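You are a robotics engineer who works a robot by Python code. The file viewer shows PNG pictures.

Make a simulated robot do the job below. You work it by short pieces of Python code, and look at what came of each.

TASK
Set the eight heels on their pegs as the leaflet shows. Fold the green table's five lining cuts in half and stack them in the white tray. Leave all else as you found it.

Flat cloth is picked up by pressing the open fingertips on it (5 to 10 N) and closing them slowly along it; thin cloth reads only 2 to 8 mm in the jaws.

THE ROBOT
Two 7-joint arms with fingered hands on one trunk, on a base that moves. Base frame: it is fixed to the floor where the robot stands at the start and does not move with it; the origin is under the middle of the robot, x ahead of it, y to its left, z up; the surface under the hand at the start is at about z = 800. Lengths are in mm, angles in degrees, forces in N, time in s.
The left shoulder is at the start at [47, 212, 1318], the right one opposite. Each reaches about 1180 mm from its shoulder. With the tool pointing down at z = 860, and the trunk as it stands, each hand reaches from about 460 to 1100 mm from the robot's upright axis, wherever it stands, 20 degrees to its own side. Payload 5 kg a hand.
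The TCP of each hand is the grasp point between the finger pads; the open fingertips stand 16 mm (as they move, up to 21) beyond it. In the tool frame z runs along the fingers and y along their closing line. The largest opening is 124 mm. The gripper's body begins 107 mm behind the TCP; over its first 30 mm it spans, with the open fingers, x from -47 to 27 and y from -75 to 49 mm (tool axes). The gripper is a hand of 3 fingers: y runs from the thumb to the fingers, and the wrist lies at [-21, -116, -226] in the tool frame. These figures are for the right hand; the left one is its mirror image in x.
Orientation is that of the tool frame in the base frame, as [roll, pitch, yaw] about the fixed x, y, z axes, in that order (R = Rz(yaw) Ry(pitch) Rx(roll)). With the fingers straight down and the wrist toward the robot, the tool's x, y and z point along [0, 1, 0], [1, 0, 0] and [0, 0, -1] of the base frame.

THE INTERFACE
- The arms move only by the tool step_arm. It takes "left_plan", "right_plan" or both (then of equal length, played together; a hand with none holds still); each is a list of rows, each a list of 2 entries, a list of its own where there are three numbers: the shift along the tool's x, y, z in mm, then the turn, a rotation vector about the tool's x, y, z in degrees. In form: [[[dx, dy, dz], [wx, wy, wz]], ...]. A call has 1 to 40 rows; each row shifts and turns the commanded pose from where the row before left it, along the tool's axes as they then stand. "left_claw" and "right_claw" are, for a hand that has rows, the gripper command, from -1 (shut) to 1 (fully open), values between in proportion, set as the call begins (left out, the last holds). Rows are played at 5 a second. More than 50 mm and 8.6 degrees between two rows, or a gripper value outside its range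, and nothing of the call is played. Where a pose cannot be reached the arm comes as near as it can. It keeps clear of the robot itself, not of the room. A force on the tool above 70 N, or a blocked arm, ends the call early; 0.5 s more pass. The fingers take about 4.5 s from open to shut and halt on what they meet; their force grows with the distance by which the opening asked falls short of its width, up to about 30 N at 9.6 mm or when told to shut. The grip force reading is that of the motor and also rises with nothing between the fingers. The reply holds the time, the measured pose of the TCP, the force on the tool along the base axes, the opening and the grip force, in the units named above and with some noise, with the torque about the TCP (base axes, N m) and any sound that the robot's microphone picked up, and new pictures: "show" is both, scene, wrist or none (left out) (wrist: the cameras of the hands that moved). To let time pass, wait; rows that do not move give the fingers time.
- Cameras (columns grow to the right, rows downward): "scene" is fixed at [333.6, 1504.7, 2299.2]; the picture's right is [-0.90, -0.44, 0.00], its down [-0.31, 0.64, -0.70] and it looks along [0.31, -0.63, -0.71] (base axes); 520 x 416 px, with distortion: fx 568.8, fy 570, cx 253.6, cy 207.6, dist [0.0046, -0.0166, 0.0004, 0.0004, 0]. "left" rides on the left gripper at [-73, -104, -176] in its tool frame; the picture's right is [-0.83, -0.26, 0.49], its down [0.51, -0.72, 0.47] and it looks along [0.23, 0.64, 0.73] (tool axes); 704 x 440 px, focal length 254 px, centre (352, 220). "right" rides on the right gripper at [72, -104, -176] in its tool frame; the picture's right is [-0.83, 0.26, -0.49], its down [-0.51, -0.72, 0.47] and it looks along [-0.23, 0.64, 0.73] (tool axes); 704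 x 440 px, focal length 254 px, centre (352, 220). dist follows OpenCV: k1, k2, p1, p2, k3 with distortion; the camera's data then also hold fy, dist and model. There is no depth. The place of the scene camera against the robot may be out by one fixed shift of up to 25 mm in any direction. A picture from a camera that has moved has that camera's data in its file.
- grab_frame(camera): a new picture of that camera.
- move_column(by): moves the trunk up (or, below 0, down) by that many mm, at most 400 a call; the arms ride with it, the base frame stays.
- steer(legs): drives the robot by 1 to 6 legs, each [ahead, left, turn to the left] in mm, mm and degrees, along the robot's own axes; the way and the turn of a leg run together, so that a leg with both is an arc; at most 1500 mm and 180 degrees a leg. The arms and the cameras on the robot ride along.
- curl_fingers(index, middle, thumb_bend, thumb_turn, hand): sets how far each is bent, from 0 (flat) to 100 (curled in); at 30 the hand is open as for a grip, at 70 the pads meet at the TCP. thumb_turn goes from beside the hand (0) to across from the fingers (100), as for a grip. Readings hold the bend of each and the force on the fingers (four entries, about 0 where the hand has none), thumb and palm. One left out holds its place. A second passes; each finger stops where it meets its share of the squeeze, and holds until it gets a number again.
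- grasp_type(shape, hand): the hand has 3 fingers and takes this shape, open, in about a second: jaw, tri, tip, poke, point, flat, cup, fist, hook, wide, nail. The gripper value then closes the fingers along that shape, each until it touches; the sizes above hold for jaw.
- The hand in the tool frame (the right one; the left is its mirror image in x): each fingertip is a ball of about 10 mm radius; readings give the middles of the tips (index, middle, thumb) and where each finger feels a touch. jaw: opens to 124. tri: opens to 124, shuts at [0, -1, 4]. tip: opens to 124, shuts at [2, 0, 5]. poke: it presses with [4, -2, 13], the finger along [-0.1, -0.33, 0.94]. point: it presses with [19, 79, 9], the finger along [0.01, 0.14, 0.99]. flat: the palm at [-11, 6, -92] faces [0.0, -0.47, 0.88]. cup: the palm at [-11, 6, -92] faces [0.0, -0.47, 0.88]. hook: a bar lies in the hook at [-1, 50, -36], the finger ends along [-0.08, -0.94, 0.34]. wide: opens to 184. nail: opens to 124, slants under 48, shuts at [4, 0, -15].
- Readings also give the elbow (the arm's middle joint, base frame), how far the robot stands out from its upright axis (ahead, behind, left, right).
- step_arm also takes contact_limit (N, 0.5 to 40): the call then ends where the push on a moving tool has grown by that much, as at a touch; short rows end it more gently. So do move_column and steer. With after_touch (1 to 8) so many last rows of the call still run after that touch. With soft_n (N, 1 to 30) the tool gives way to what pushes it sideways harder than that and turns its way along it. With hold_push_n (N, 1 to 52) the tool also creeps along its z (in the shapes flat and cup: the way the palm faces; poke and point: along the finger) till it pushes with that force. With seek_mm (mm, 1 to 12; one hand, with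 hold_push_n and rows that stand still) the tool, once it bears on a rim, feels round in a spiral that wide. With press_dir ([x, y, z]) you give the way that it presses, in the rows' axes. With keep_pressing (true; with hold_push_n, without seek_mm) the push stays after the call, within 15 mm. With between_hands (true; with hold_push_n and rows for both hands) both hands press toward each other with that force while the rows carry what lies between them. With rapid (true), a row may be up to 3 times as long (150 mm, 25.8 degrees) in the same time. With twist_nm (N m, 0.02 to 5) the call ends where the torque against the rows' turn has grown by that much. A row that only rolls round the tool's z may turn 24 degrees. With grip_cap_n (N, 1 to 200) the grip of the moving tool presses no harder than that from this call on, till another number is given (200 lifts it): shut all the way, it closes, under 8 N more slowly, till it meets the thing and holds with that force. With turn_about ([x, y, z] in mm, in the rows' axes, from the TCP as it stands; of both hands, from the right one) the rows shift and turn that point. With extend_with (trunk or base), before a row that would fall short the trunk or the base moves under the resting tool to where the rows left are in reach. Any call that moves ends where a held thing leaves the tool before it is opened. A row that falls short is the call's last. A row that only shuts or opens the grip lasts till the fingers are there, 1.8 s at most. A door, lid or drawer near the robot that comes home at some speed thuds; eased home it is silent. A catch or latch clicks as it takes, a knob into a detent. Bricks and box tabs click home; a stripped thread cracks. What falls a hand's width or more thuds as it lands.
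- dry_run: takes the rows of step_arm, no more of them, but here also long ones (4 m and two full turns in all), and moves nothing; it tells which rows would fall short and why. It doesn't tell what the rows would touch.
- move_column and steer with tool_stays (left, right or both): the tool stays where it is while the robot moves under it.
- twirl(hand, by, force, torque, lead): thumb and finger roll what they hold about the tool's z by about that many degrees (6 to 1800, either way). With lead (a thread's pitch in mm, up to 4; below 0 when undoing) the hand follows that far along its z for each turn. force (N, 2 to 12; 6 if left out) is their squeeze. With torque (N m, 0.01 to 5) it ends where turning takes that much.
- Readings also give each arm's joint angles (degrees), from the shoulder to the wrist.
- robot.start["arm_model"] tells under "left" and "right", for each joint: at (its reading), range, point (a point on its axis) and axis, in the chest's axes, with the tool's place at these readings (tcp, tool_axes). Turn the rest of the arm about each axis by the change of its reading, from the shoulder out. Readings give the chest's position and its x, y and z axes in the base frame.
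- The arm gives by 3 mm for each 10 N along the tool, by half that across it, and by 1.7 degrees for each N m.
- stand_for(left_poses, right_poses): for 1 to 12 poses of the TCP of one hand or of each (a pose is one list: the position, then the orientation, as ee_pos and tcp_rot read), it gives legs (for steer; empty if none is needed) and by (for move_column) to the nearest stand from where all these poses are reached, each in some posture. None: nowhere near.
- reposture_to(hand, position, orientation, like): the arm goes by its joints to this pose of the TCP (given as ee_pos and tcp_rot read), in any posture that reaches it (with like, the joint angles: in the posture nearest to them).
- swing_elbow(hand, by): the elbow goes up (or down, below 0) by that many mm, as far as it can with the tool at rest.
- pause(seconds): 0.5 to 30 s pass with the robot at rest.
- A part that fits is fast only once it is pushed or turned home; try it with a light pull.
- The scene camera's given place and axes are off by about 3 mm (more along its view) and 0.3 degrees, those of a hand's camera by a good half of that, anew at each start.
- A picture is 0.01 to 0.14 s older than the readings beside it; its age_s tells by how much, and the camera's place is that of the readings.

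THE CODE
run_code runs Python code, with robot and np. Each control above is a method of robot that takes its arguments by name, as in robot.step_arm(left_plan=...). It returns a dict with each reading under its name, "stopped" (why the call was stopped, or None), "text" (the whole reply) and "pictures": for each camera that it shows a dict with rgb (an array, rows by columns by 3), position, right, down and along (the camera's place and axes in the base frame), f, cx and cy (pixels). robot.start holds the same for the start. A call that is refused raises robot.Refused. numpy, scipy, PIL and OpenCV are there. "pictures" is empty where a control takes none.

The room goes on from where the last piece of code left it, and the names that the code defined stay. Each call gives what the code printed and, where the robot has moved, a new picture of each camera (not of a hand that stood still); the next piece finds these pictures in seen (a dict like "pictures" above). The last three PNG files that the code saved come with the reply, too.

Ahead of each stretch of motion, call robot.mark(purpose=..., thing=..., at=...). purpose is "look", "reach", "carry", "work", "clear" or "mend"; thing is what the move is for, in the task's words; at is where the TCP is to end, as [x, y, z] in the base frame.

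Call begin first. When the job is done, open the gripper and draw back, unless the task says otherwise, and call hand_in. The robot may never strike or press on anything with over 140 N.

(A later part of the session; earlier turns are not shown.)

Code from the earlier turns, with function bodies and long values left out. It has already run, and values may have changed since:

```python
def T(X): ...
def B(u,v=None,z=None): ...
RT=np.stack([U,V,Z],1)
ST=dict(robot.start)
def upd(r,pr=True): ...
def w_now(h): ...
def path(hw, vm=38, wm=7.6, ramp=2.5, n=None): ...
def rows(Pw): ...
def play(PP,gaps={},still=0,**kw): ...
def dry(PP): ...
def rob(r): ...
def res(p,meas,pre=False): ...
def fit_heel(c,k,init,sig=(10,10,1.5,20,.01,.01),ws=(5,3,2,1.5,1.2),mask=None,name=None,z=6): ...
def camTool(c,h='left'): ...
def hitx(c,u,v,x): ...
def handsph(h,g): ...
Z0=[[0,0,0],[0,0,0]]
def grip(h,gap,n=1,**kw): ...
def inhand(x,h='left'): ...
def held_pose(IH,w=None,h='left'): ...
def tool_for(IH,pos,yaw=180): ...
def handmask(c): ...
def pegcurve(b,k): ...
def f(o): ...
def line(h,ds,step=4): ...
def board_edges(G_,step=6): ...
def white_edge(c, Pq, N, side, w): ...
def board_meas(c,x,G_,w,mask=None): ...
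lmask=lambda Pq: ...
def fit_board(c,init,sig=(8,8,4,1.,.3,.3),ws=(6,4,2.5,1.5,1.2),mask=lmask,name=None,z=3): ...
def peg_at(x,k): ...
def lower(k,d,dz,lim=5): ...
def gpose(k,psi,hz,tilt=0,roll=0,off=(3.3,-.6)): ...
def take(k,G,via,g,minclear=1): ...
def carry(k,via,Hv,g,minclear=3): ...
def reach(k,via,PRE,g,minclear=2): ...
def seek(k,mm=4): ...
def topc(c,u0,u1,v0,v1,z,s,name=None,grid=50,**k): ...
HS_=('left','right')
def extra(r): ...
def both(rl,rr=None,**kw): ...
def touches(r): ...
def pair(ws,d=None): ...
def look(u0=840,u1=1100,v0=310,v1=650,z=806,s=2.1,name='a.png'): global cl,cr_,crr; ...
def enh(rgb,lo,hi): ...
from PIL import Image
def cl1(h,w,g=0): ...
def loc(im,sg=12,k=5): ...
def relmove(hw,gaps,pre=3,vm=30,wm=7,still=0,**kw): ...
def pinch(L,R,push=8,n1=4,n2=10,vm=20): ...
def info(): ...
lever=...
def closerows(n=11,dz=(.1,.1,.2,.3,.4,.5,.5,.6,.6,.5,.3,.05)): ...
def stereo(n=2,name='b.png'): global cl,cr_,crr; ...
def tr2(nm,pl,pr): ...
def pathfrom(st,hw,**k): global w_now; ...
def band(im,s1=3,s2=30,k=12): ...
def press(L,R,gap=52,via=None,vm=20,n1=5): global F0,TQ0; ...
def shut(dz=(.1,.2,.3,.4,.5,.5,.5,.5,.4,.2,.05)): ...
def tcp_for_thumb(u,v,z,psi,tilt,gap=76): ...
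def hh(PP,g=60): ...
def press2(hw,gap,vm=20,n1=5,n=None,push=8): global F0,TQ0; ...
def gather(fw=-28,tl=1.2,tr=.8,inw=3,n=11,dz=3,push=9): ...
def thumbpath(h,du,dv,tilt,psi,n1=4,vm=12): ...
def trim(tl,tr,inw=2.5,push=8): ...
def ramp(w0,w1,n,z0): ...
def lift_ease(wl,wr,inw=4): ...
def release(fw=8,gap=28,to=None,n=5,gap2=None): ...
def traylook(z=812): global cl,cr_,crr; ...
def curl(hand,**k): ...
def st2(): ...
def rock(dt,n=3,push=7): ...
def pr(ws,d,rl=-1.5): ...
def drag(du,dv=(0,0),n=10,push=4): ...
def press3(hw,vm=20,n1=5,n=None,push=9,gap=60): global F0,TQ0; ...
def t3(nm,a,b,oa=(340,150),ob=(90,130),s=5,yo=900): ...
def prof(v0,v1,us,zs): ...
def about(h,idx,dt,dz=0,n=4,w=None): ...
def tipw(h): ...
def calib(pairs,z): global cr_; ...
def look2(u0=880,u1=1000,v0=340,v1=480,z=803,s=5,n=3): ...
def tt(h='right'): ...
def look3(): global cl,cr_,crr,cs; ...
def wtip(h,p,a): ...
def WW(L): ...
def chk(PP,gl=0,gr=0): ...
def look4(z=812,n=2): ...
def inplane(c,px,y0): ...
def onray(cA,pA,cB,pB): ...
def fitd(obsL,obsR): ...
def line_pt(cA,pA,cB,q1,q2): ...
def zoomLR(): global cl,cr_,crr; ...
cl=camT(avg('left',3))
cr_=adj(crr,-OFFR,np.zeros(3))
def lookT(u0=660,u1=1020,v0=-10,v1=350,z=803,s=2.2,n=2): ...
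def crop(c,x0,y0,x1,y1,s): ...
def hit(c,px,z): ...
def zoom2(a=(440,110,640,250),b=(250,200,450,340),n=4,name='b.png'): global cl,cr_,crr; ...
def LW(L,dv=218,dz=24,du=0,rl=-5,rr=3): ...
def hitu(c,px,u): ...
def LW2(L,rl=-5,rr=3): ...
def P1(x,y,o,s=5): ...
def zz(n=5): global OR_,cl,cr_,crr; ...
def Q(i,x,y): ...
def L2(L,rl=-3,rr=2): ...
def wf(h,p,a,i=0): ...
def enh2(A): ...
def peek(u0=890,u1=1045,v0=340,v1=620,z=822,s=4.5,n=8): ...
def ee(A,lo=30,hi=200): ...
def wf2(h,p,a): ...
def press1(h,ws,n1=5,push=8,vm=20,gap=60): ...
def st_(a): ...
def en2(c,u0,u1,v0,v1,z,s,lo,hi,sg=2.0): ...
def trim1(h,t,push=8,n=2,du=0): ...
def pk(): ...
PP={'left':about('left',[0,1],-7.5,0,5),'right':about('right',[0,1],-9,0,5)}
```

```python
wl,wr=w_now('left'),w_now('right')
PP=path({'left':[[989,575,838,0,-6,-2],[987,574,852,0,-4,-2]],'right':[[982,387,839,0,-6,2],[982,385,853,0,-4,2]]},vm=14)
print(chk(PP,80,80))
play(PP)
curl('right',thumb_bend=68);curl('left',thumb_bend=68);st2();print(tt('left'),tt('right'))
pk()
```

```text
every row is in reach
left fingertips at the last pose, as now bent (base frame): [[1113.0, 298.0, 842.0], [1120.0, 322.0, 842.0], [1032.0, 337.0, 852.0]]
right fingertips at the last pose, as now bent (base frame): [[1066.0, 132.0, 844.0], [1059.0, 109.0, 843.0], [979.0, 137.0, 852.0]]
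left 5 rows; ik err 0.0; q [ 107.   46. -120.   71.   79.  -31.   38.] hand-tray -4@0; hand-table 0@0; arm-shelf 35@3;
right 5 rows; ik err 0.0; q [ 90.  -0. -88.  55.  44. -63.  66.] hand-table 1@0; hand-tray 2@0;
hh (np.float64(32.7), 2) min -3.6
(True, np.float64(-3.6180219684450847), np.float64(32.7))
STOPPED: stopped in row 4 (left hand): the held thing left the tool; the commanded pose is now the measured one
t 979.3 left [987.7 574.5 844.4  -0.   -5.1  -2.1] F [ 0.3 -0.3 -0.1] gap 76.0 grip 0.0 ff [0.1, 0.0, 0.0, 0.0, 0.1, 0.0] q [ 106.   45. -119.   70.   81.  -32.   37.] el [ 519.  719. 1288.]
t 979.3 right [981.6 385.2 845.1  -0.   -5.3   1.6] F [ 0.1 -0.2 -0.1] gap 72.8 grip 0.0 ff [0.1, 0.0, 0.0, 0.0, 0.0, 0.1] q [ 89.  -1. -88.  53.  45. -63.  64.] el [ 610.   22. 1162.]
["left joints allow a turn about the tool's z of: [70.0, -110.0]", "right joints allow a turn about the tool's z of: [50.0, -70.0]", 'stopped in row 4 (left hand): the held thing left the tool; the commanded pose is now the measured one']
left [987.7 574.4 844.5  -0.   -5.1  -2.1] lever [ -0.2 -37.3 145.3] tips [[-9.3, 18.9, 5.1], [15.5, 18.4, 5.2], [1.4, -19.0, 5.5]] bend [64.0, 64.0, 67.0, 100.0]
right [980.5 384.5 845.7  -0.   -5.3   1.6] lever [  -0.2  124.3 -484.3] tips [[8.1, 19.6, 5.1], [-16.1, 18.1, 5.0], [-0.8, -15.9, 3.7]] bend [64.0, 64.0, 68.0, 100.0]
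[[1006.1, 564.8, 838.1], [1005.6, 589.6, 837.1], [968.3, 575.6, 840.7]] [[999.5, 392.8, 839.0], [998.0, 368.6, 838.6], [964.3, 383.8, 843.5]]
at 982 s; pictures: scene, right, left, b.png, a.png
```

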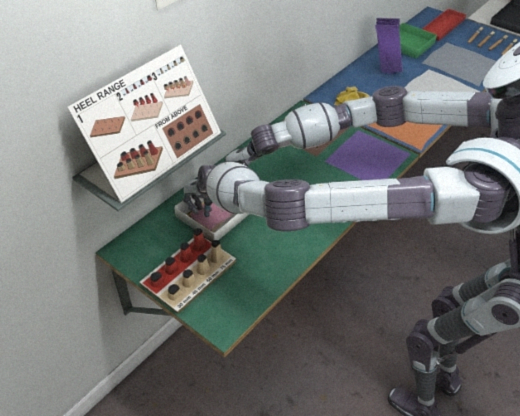

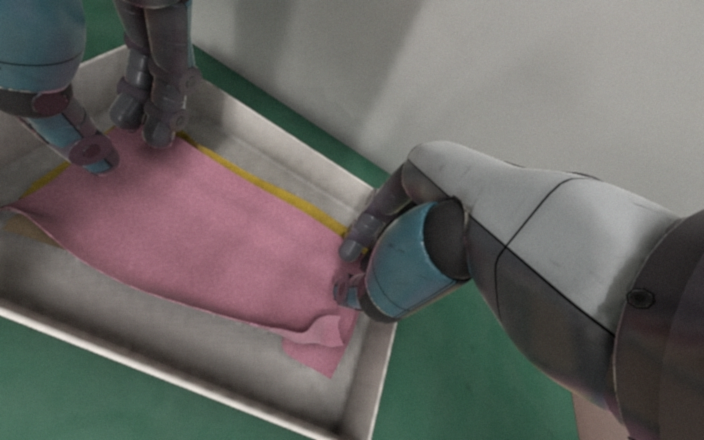

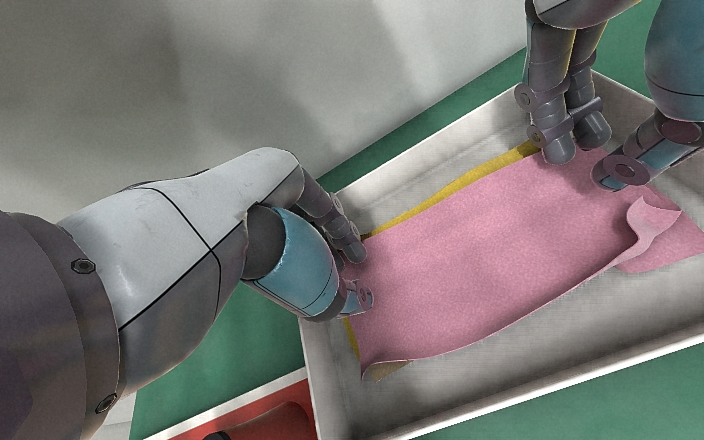

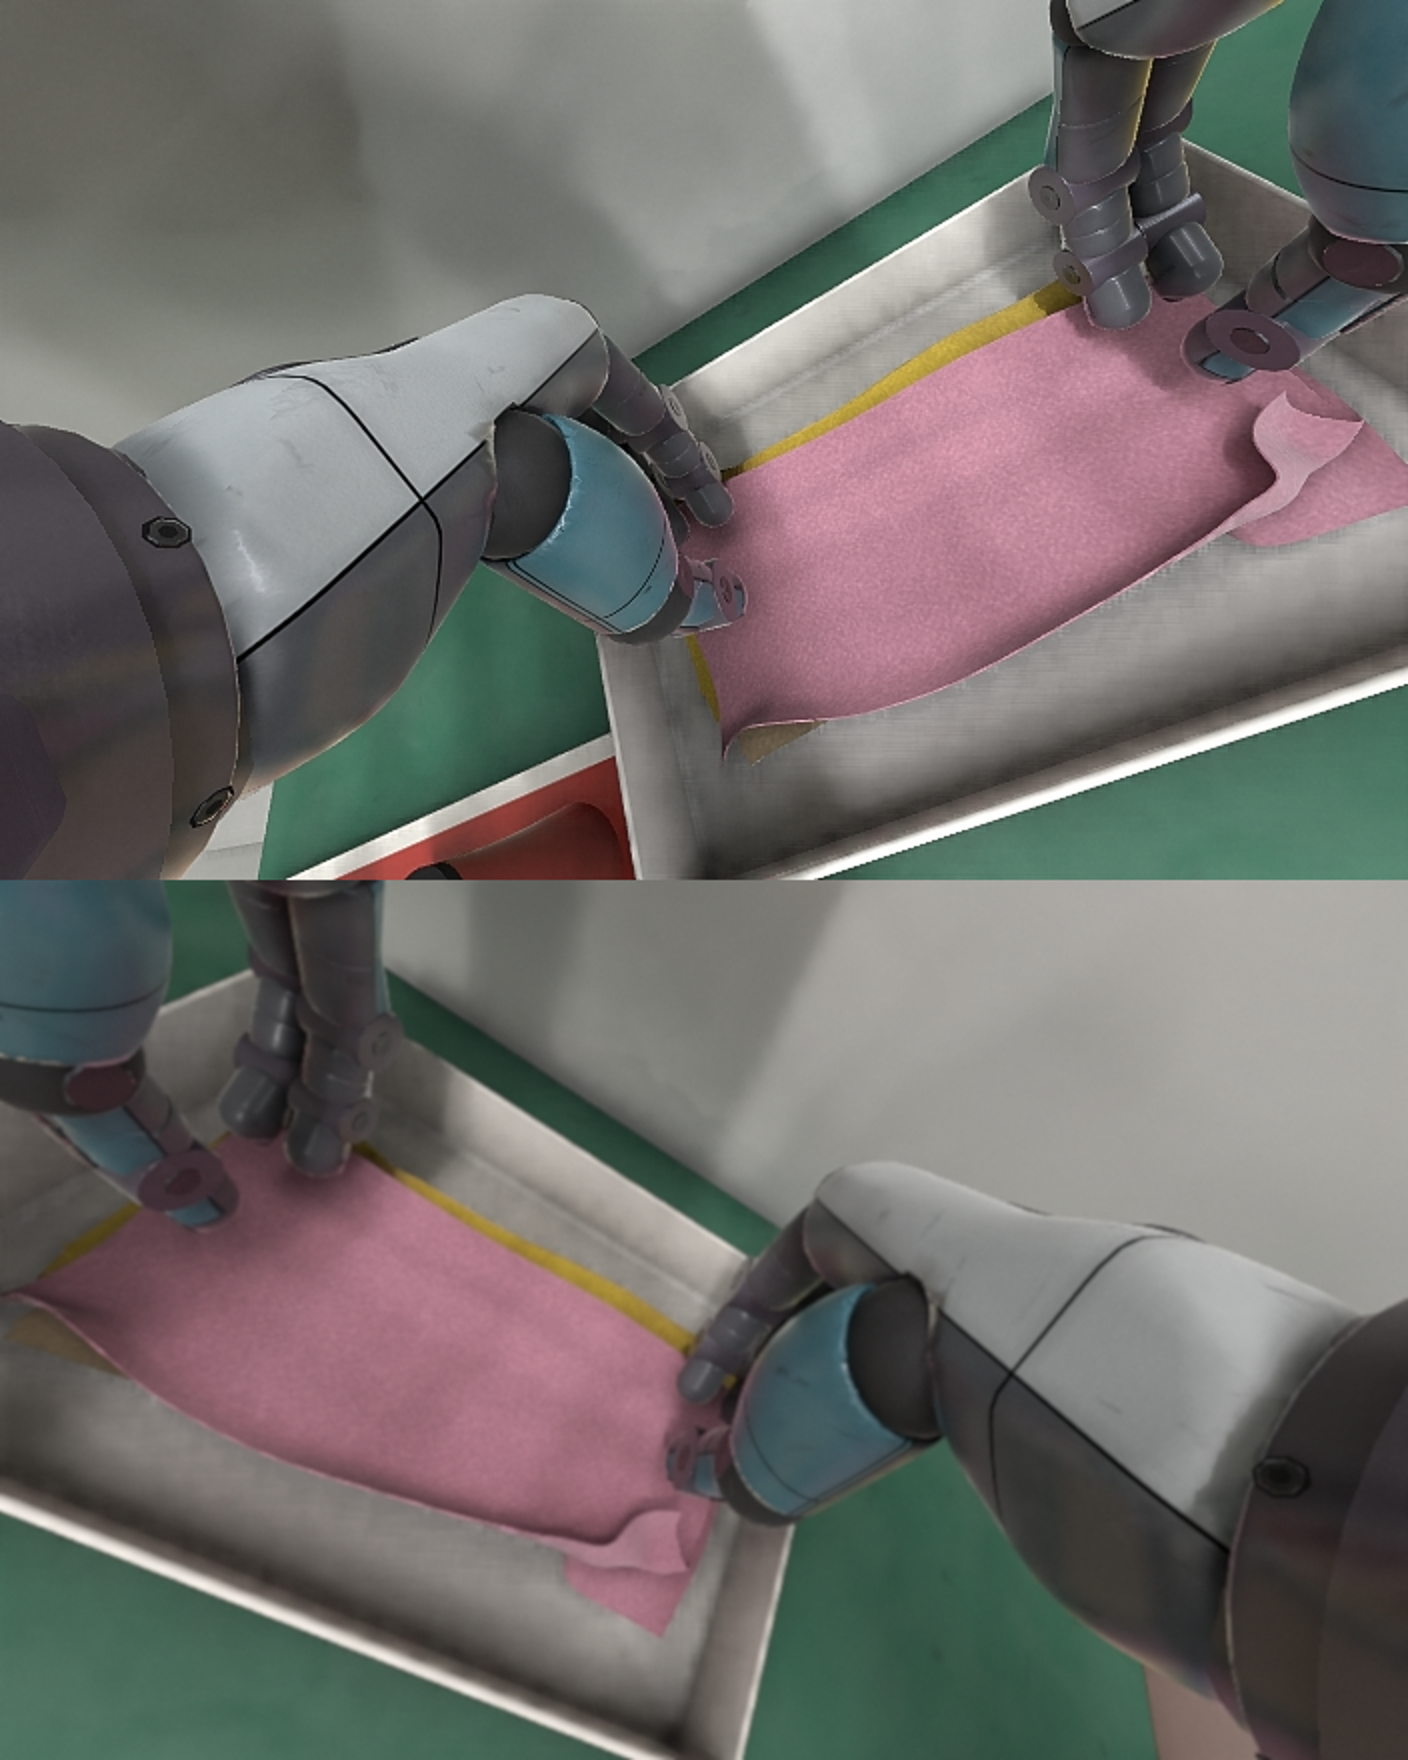

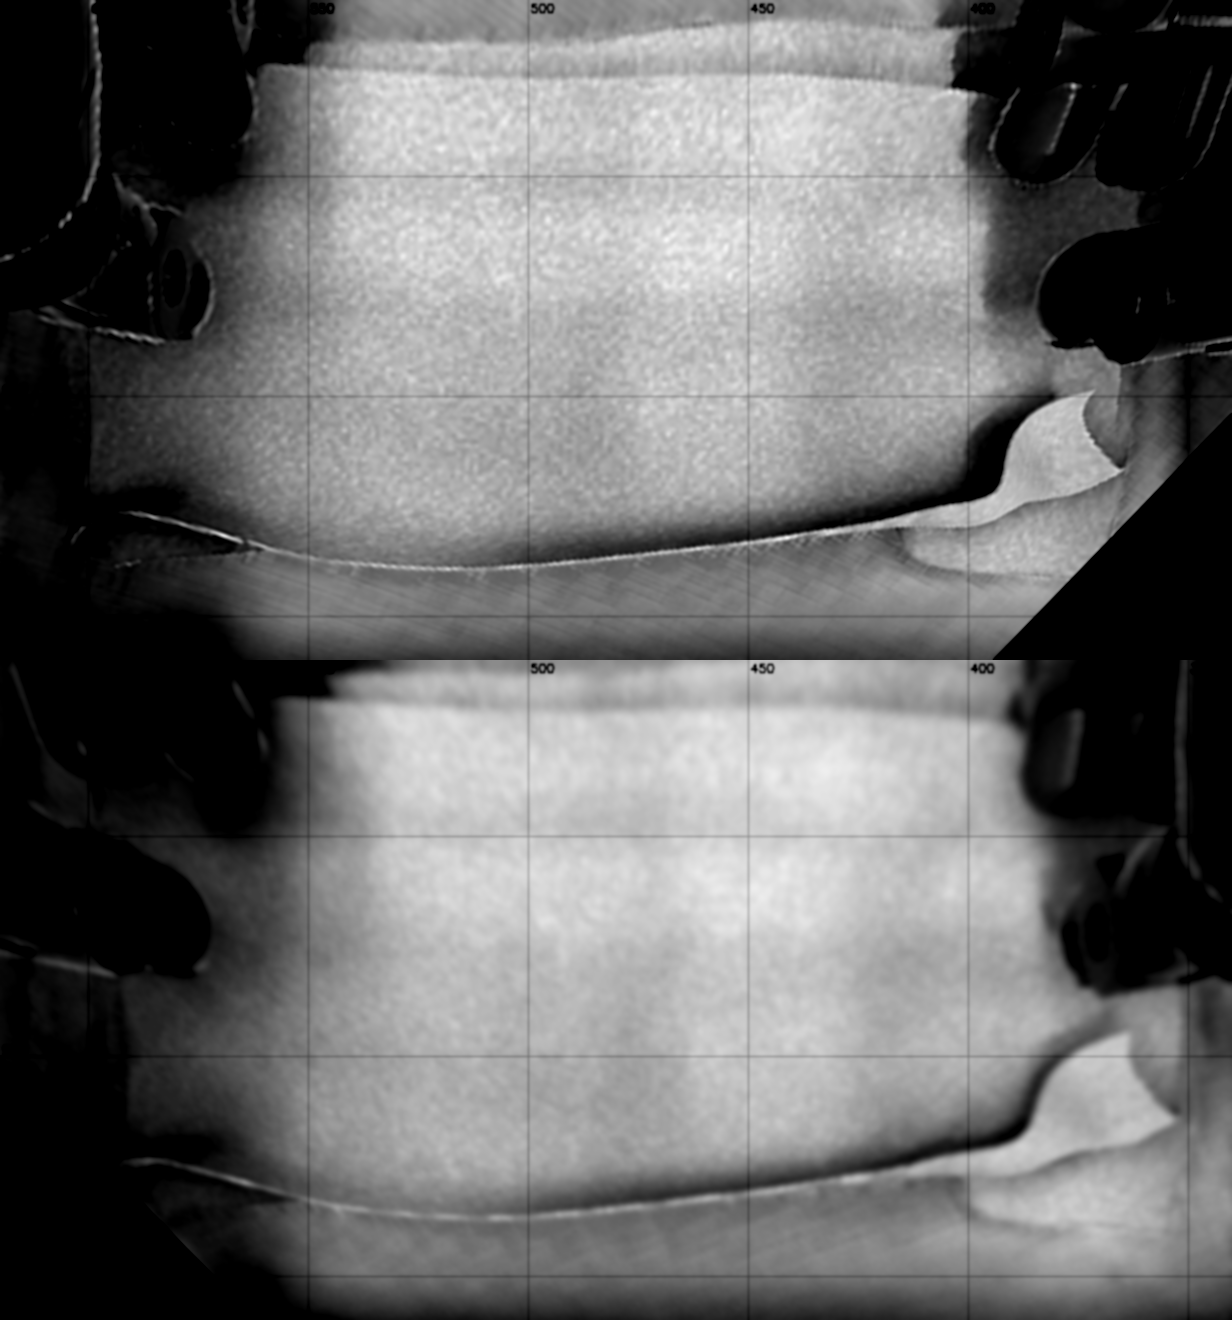

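```python
w=wf('right',[970,388,827],[0,-2.0,2.0],2);print(w)
robot.mark(purpose='mend',thing='pink lining cut',at=B([w[0],w[1],821]).tolist())
press1('right',[w],push=6,vm=14)
print(tt('right'))
curl('right',thumb_bend=50);print(tt('right'),lever('right'))
pk()
```

```text
[986.01944229 388.68982899 830.16884912   0.          -2.           2.        ]
right 4 rows; ik err 0.0; q [ 88.  -1. -89.  53.  41. -60.  68.] hand-table 12@4; hand-tray 13@4;
t 983.7 right [986.1 389.5 830.6   0.2  -2.    2.1] F [0.4 0.  0.3] gap 19.7 grip 0.1 ff [0.0, 0.0, 0.0, 0.0, 0.0, 0.1] q [ 88.  -1. -89.  53.  41. -60.  67.] el [ 605.   23. 1152.]
["right joints allow a turn about the tool's z of: [50.0, -70.0]"]
left [987.  574.4 844.3  -0.   -5.1  -2.1] lever [ -0.2 193.7  49.7] tips [[-9.3, 18.9, 5.1], [15.5, 18.4, 5.2], [0.0, -15.3, 3.8]] bend [64.0, 64.0, 68.0, 100.0]
right [986.4 389.3 821.9   0.2  -1.7   2. ] lever [ 4.2 43.3 -6.1] tips [[8.1, 19.6, 5.1], [-16.1, 18.1, 5.0], [-0.5, -14.8, 4.2]] bend [64.0, 65.0, 68.0, 100.0]
[[1005.8, 397.7, 816.5], [1004.4, 373.5, 815.8], [971.4, 388.9, 818.1]]
[[1005.8, 397.7, 816.4], [1004.4, 373.5, 815.7], [944.7, 385.6, 820.3]] [ 3.9 52.2  2.8]
at 986 s; pictures: scene, right, left, b.png, a.png
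```

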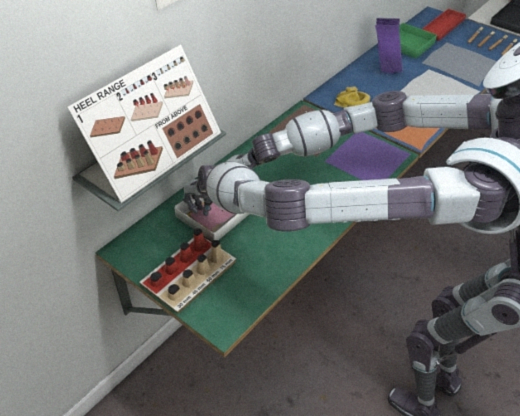

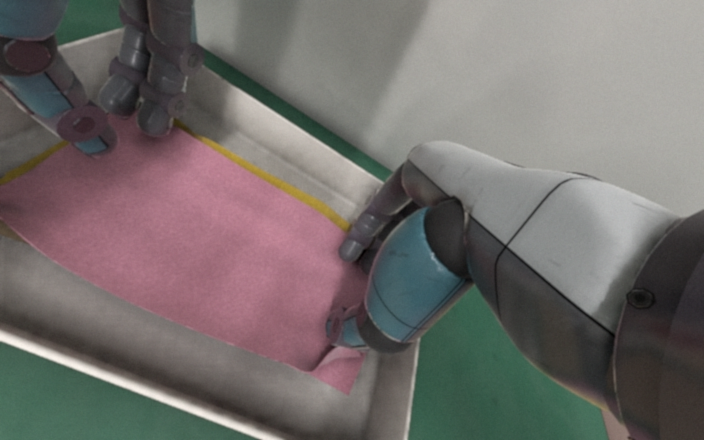

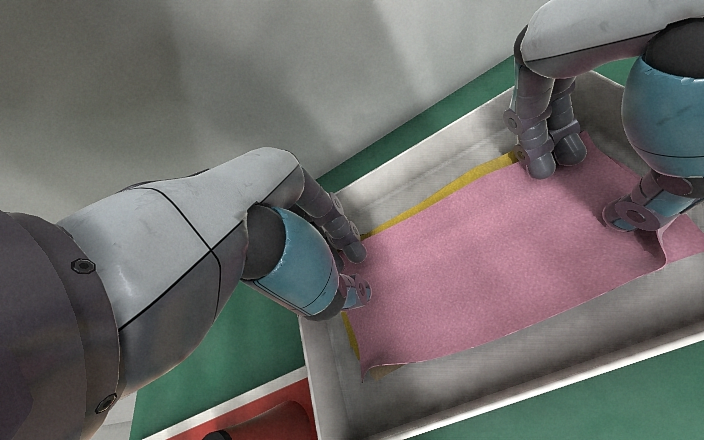

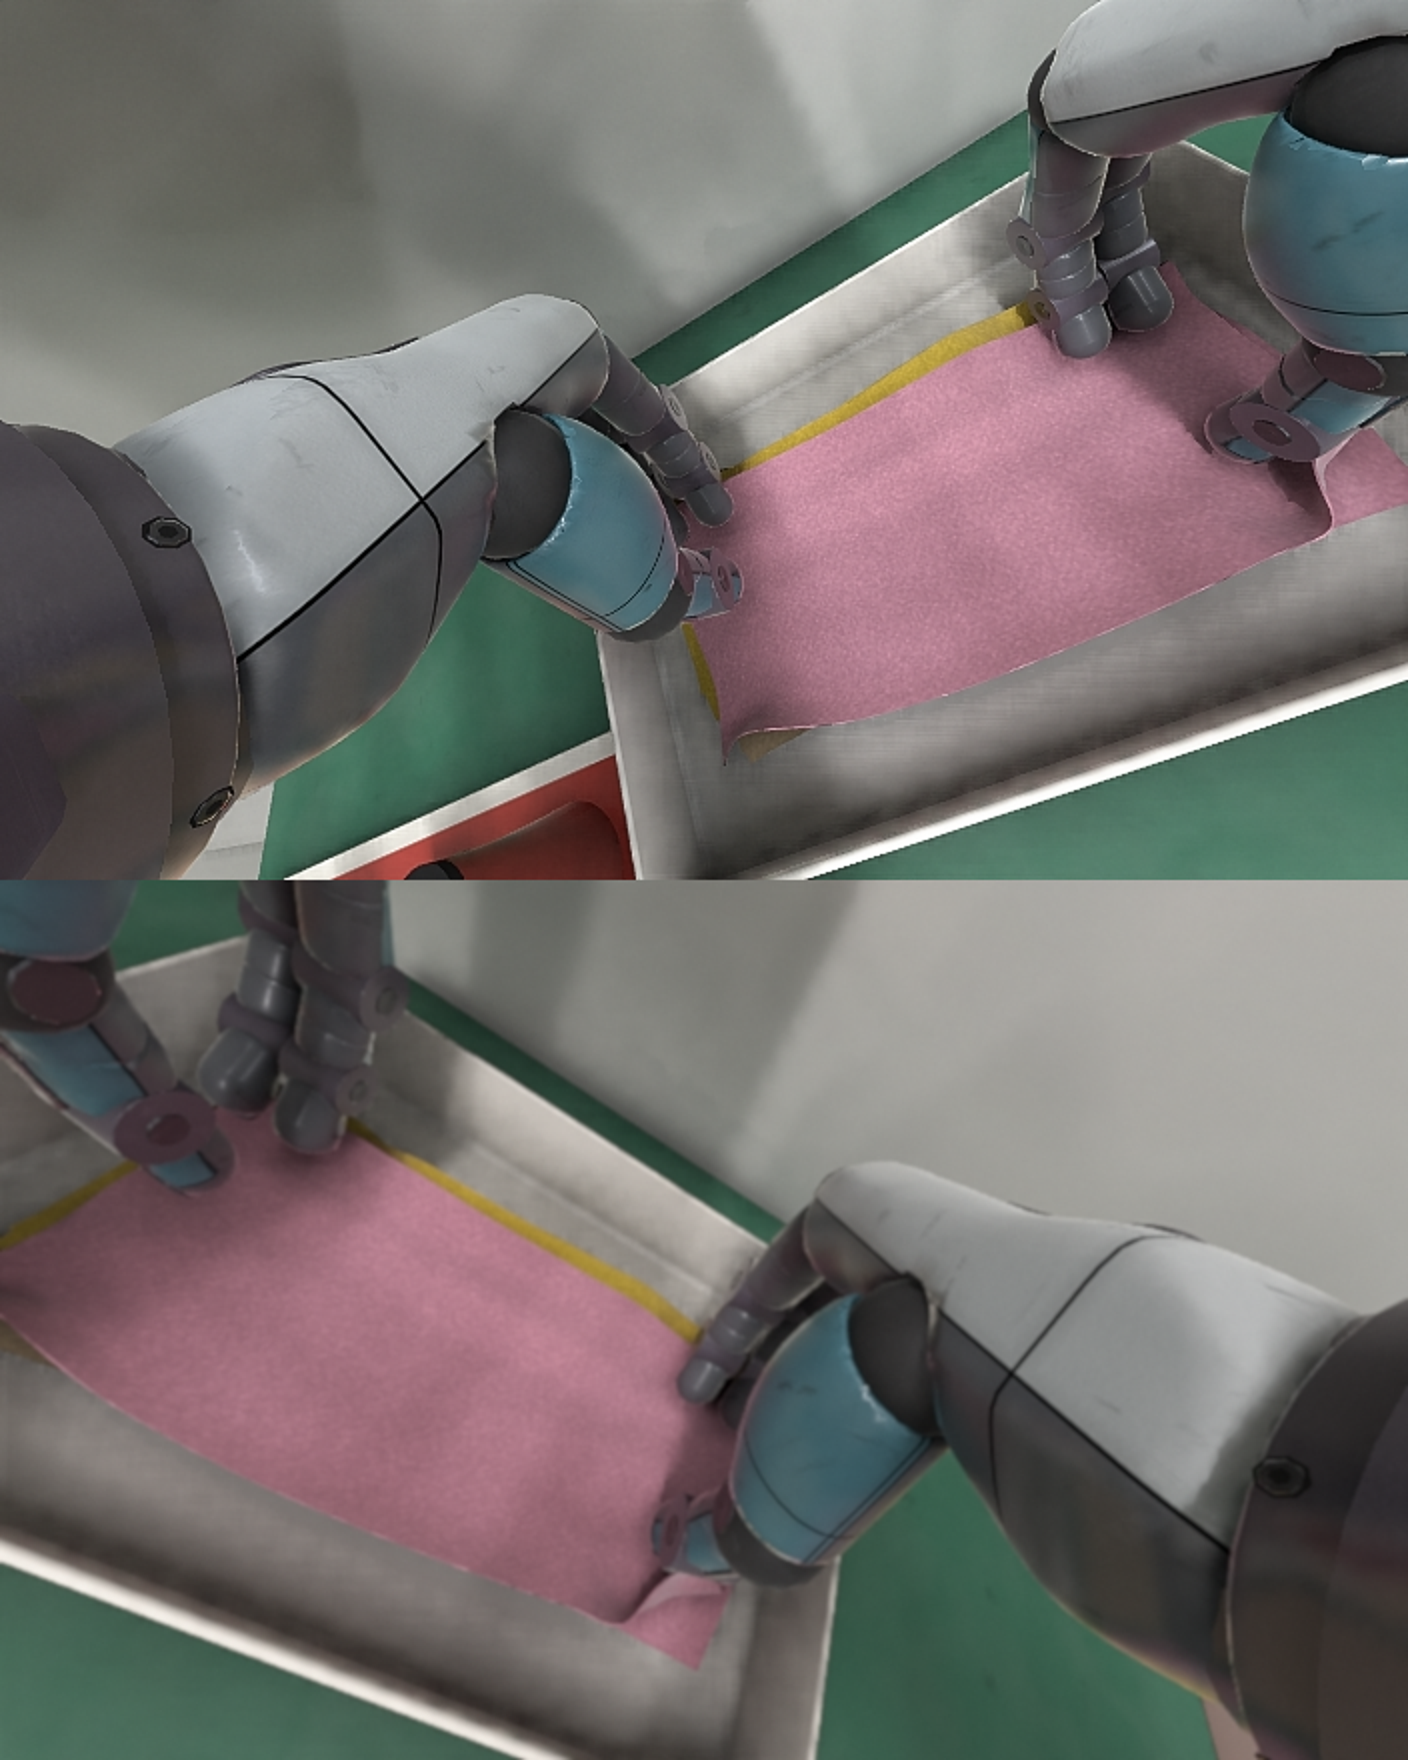

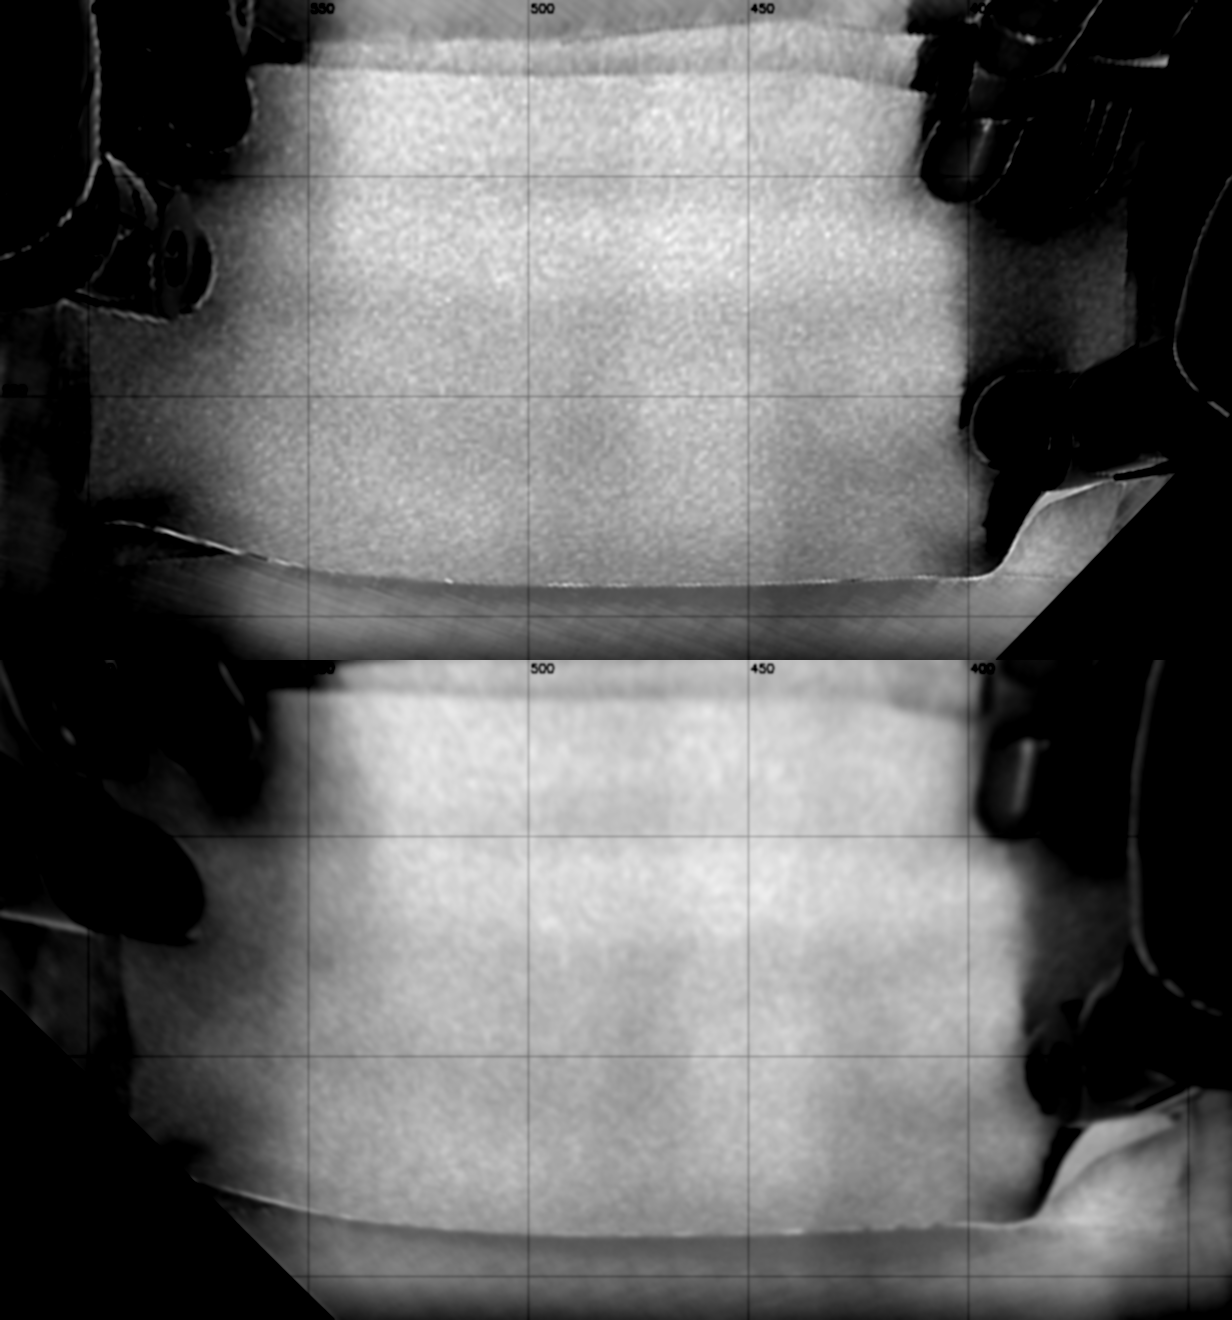

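```python
curl('right',thumb_bend=29);print(tt('right'),lever('right'))
pk()
```

```text
[[1005.8, 397.7, 816.4], [1004.4, 373.5, 815.7], [917.5, 379.2, 822.1]] [ 3.9 49.7  2.2]
at 988 s; pictures: scene, right, b.png, a.png
```

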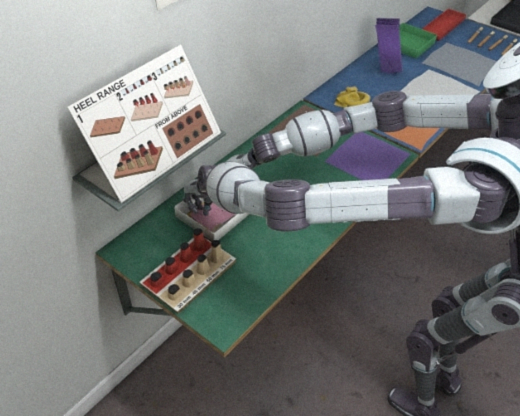

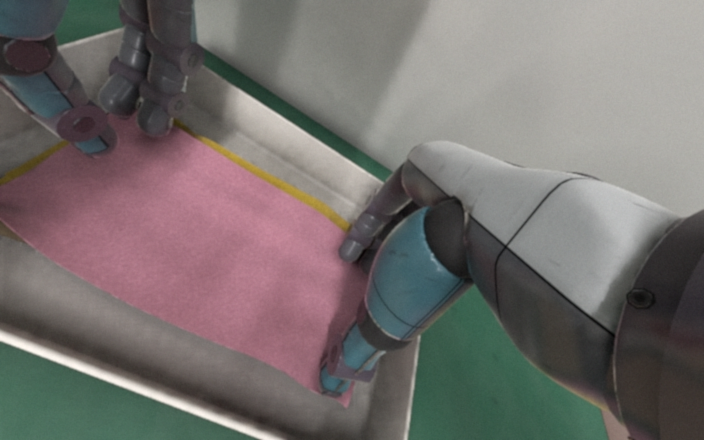

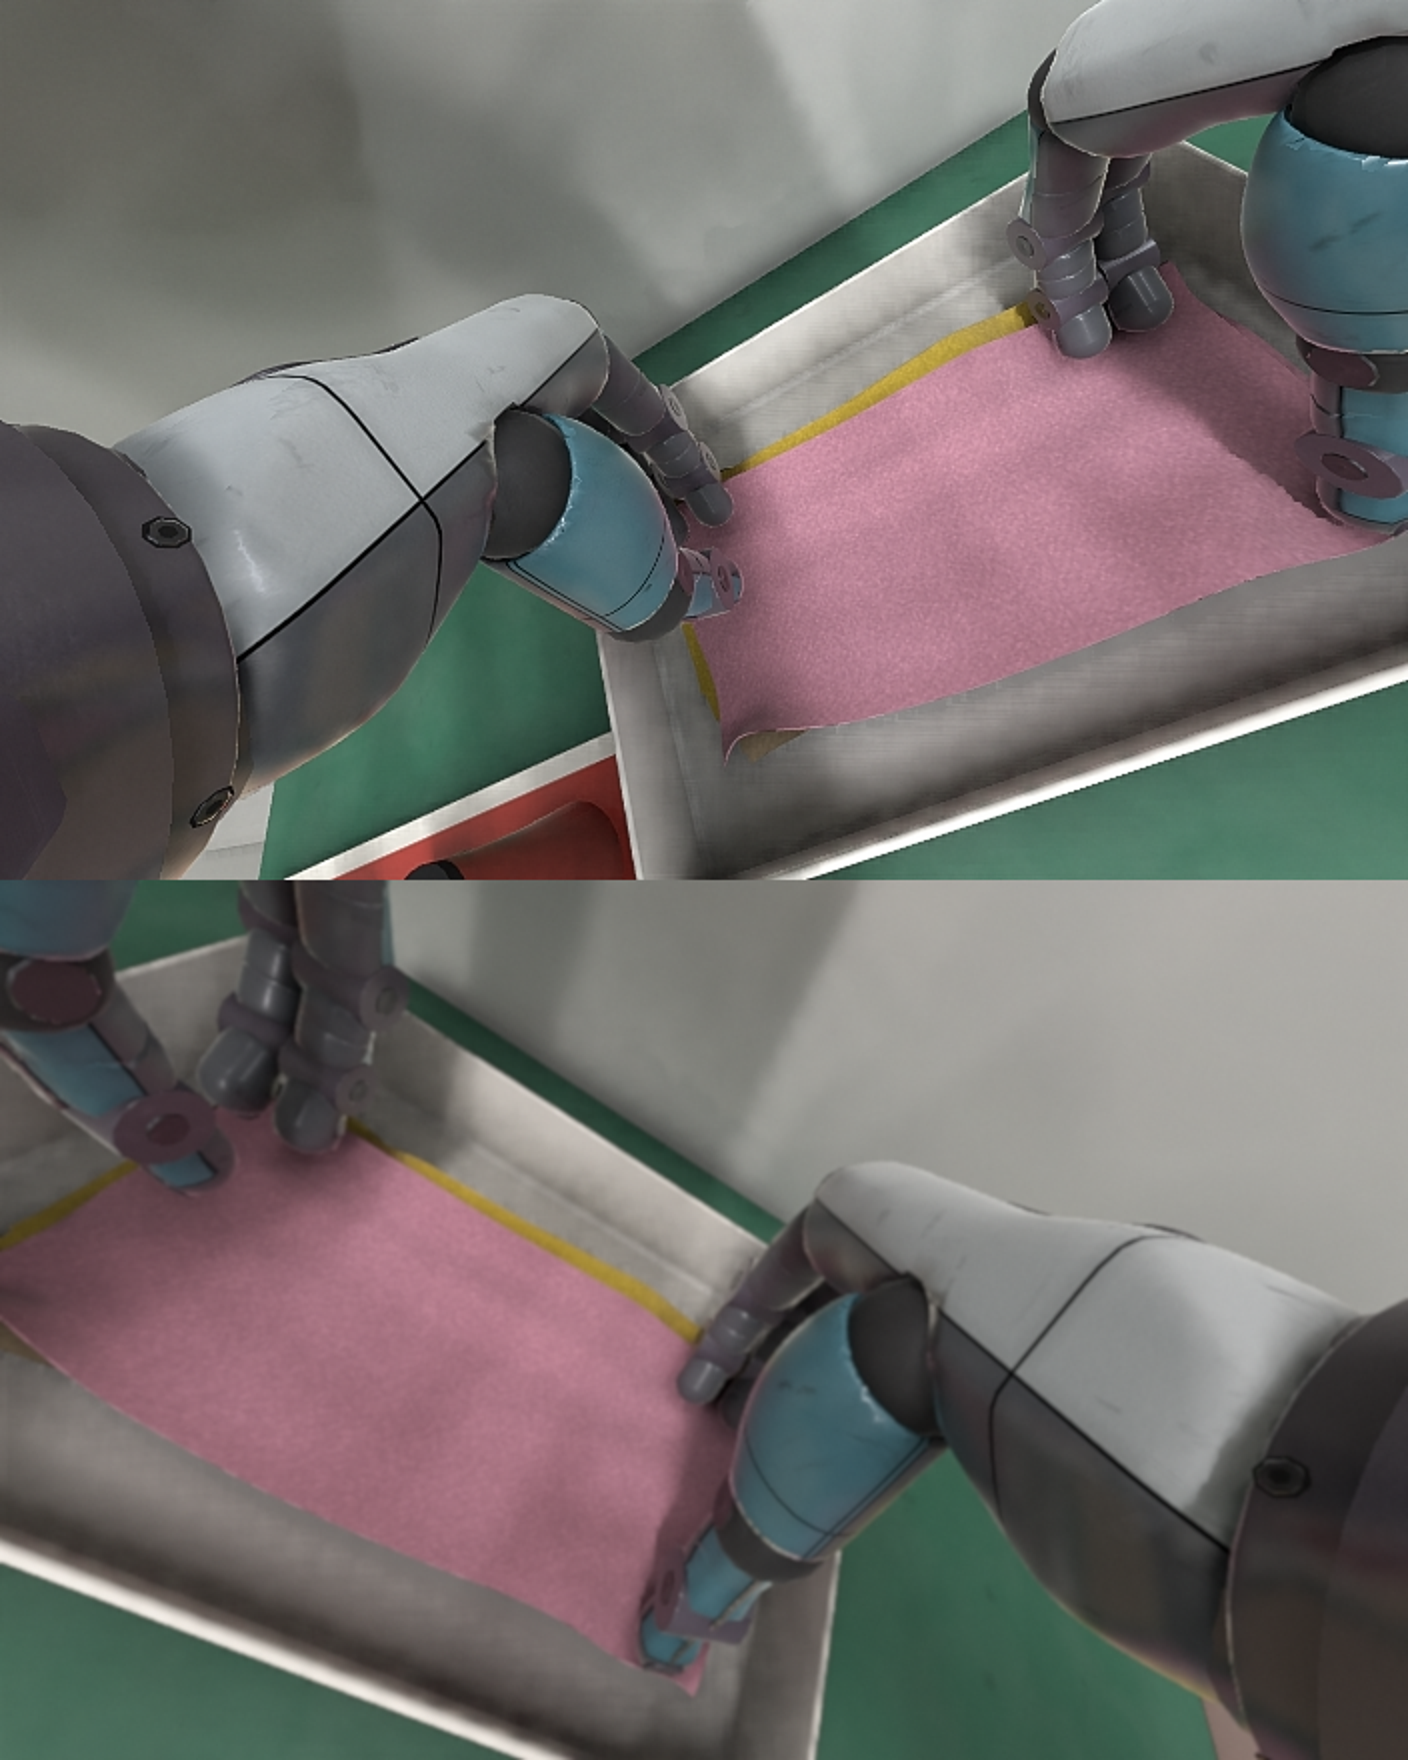

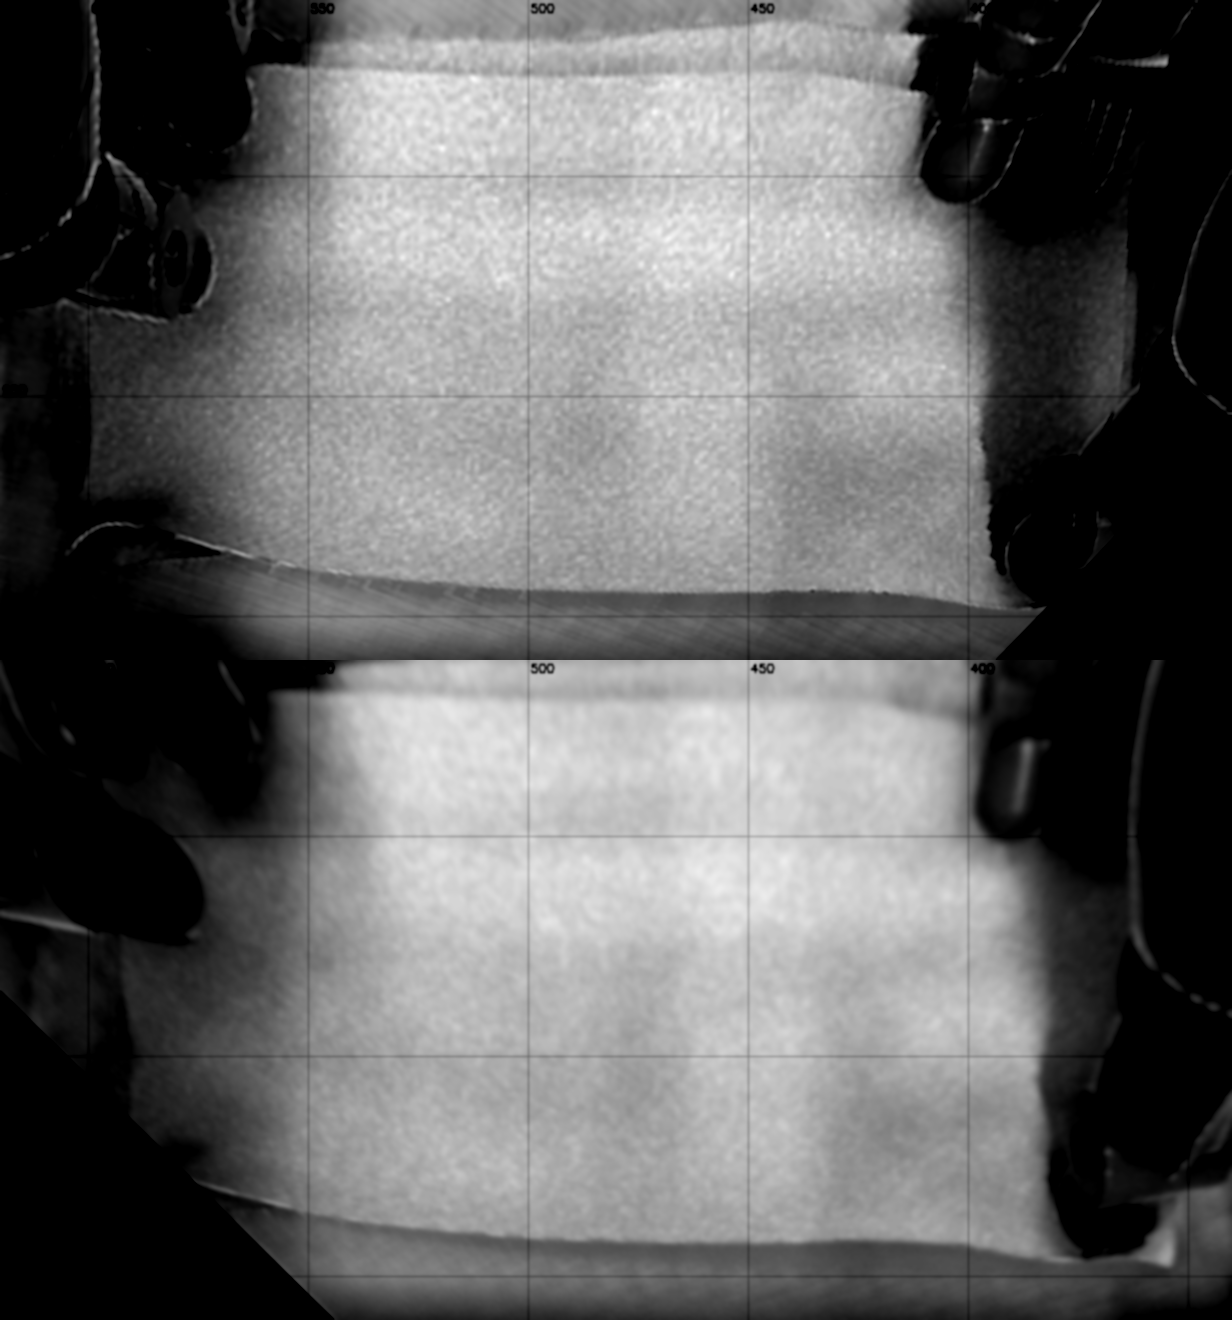

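```python
hw={'left':[[980,570,868,0,-2,-2],[930,535,925,0,0,-2],[800,330,935,0,0,-2],[700,60,890,0,-0.5,-1],[689,6,856,0,-0.8,-0.6]],
    'right':[[984,386,862,0,-1,2],[932,335,922,0,0,2],[800,125,932,0,0,2],[700,-135,888,0,0,1],[690,-184,853,0,0,0.6]]}
PP=path(hw,vm=40)
print(chk(PP,40,85))
print(dry(PP)['text'])
```

```text
every row is in reach
left fingertips at the last pose, as now bent (base frame): [[685.0, -179.0, 851.0], [692.0, -155.0, 850.0], [655.0, -162.0, 852.0]]
right fingertips at the last pose, as now bent (base frame): [[642.0, -346.0, 848.0], [635.0, -369.0, 847.0], [548.0, -339.0, 852.0]]
left 22 rows; ik err 0.0; q [  99.    9. -110.  107.   38.  -82.  110.] hand-tray 23@0; hand-table 26@0;
right 22 rows; ik err 0.0; q [ 81.  78. -93. 121.  32. -47.  68.] hand-tray 2@0; hand-table 4@0;
hh (np.float64(25.2), 22) min 2.3
(True, np.float64(2.2661120717720866), np.float64(25.2))
every row is in reach
left fingertips at the last pose, as now bent (base frame): [[685.0, -179.0, 851.0], [692.0, -155.0, 850.0], [655.0, -162.0, 852.0]]
right fingertips at the last pose, as now bent (base frame): [[642.0, -346.0, 848.0], [635.0, -369.0, 847.0], [548.0, -339.0, 852.0]]
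every row is in reach
left fingertips at the last pose, as now bent (base frame): [[685.0, -179.0, 851.0], [692.0, -155.0, 850.0], [655.0, -162.0, 852.0]]
right fingertips at the last pose, as now bent (base frame): [[642.0, -346.0, 848.0], [635.0, -369.0, 847.0], [548.0, -339.0, 852.0]]
at 988 s; pictures: scene
```

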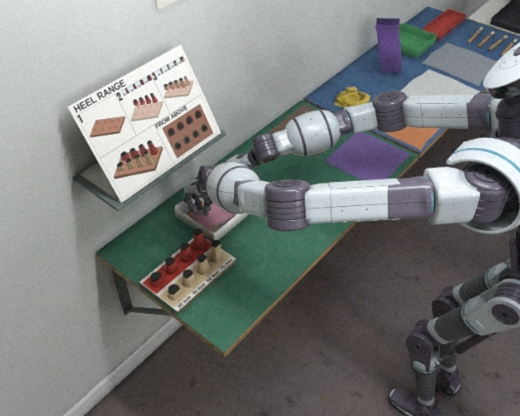

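```python
for h in HS_:
    m=robot.start['arm_model'][h];print(h,[j['range'] for j in m['joints']] if 'joints' in m else m)
print(ST['chest position'],T(ST['chest position']),np.round(RT.T@np.array(ST['chest axes']).T,2))
```

```text
left {'at': [2.41, 52.42, 26.38, 143.43, 51.83, -89.39, 28.4], 'range': [[-66.0, 170.0], [-23.0, 147.0], [-147.0, 147.0], [2.0, 144.0], [-164.0, 164.0], [-115.0, 115.0], [-172.0, 172.0]], 'point': [[20.0, 127.9, 0.0], [20.0, 211.7, 0.0], [23.7, 325.5, -87.5], [63.9, 600.6, -277.5], [161.0, 558.3, -177.4], [312.3, 415.6, 39.3], [357.7, 415.2, 8.1]], 'axis': [[0.0, -1.0, 0.0], [0.9991, 0.0, 0.0421], [-0.0256, -0.7925, 0.6093], [0.4738, -0.5463, -0.6907], [-0.5039, 0.475, -0.7214], [-0.275, -0.88, -0.3873], [-0.8241, 0.0083, 0.5664]], 'slides': [False, False, False, False, False, False, False], 'tcp': [493.5, 392.2, -137.7], 'tool_axes': [[0.0064, 1.0, -0.0053], [0.9483, -0.0044, 0.3173], [0.3173, -0.0071, -0.9483]]}
right {'at': [44.35, 15.07, -36.18, 125.05, 5.67, -107.13, 40.06], 'range': [[-66.0, 170.0], [-23.0, 147.0], [-147.0, 147.0], [2.0, 144.0], [-164.0, 164.0], [-115.0, 115.0], [-172.0, 172.0]], 'point': [[20.0, -128.0, 0.0], [20.0, -211.7, 0.0], [116.9, -249.1, -99.1], [367.5, -315.7, -314.0], [425.8, -224.5, -216.3], [477.7, -39.5, 14.5], [523.0, -39.5, -16.8]], 'axis': [[0.0, -1.0, 0.0], [-0.7151, 0.0, -0.699], [0.6749, -0.2601, -0.6905], [0.2754, -0.7794, 0.5627], [0.1728, 0.616, 0.7686], [0.3674, -0.7643, 0.5299], [0.8224, 0.0009, -0.5689]], 'slides': [False, False, False, False, False, False, False], 'tcp': [658.5, -18.0, -163.2], 'tool_axes': [[-0.0017, 1.0, -0.0008], [0.9493, 0.0018, 0.3145], [0.3145, -0.0002, -0.9493]]}
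[182.4, 149.6, 1326.2] [ 139.46556147  190.26107632 1326.2       ] [[ 0.95  0.    0.32]
 [-0.    1.   -0.  ]
 [-0.32  0.    0.95]]
at 988 s; pictures: none, as the robot has not moved
```

```python
robot.mark(purpose='reach',thing='purple lining cut',at=B([689,6,856]).tolist())
r=play(PP)
if r.get('stopped'):
    PP=path({h:hw[h][1:] for h in hw},vm=40);print(chk(PP,40,85));r=play(PP)
look3()
```

```text
STOPPED: stopped in row 4 (right hand): the held thing left the tool; the commanded pose is now the measured one
t 989.2 left [964.6 559.8 893.7  -0.2  -0.6  -2.1] F [ 0.3 -0.1 -0.3] gap 19.7 grip 0.1 ff [0.0, 0.0, 0.0, 0.0, 0.0, 0.0] q [ 111.   51. -119.   82.   66.  -33.   50.] el [ 487.  753. 1315.]
t 989.2 right [968.6 371.7 889.6  -0.2  -0.9   1.9] F [ 0.3 -0.3  0.2] gap 78.9 grip 0.0 ff [0.1, 0.0, 0.1, 0.0, 0.0, 0.1] q [ 91.   5. -88.  66.  40. -67.  71.] el [ 616.  -26. 1175.]
["left joints allow a turn about the tool's z of: [10.0, -150.0]", "right joints allow a turn about the tool's z of: [70.0, -100.0]", 'stopped in row 4 (right hand): the held thing left the tool; the commanded pose is now the measured one']
every row is in reach
left fingertips at the last pose, as now bent (base frame): [[684.0, -179.0, 851.0], [690.0, -155.0, 851.0], [653.0, -162.0, 852.0]]
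right fingertips at the last pose, as now bent (base frame): [[642.0, -347.0, 849.0], [636.0, -370.0, 849.0], [549.0, -340.0, 853.0]]
left 20 rows; ik err 0.0; q [  99.    9. -110.  107.   38.  -82.  111.] 
right 20 rows; ik err 0.0; q [ 81.  78. -93. 121.  32. -47.  68.] hand-tray 29@0;
hh (np.float64(25.2), 20) min 29.4
(True, np.float64(29.433941085172826), np.float64(25.2))
t 993.7 left [688.7   4.8 856.    0.3  -0.8  -0.7] F [ 0.4 -0.3 -0.3] gap 19.7 grip 0.0 ff [0.0, 0.0, 0.0, 0.0, 0.0, 0.0] q [  99.    9. -110.  107.   38.  -82.  111.] el [ 628.  444. 1226.]
t 993.7 right [ 688.8 -184.4  853.1   -0.1   -0.1    0.5] F [0.3 0.1 0.1] gap 78.9 grip 0.1 ff [0.1, 0.1, 0.1, 0.1, 0.0, 0.0] q [ 81.  78. -93. 121.  32. -47.  68.] el [ 275. -483. 1256.]
["left joints allow a turn about the tool's z of: [80.0, -80.0]", "right joints allow a turn about the tool's z of: [120.0, -30.0]"]
at 994 s; pictures: scene, right, left, b.png, a.png
```

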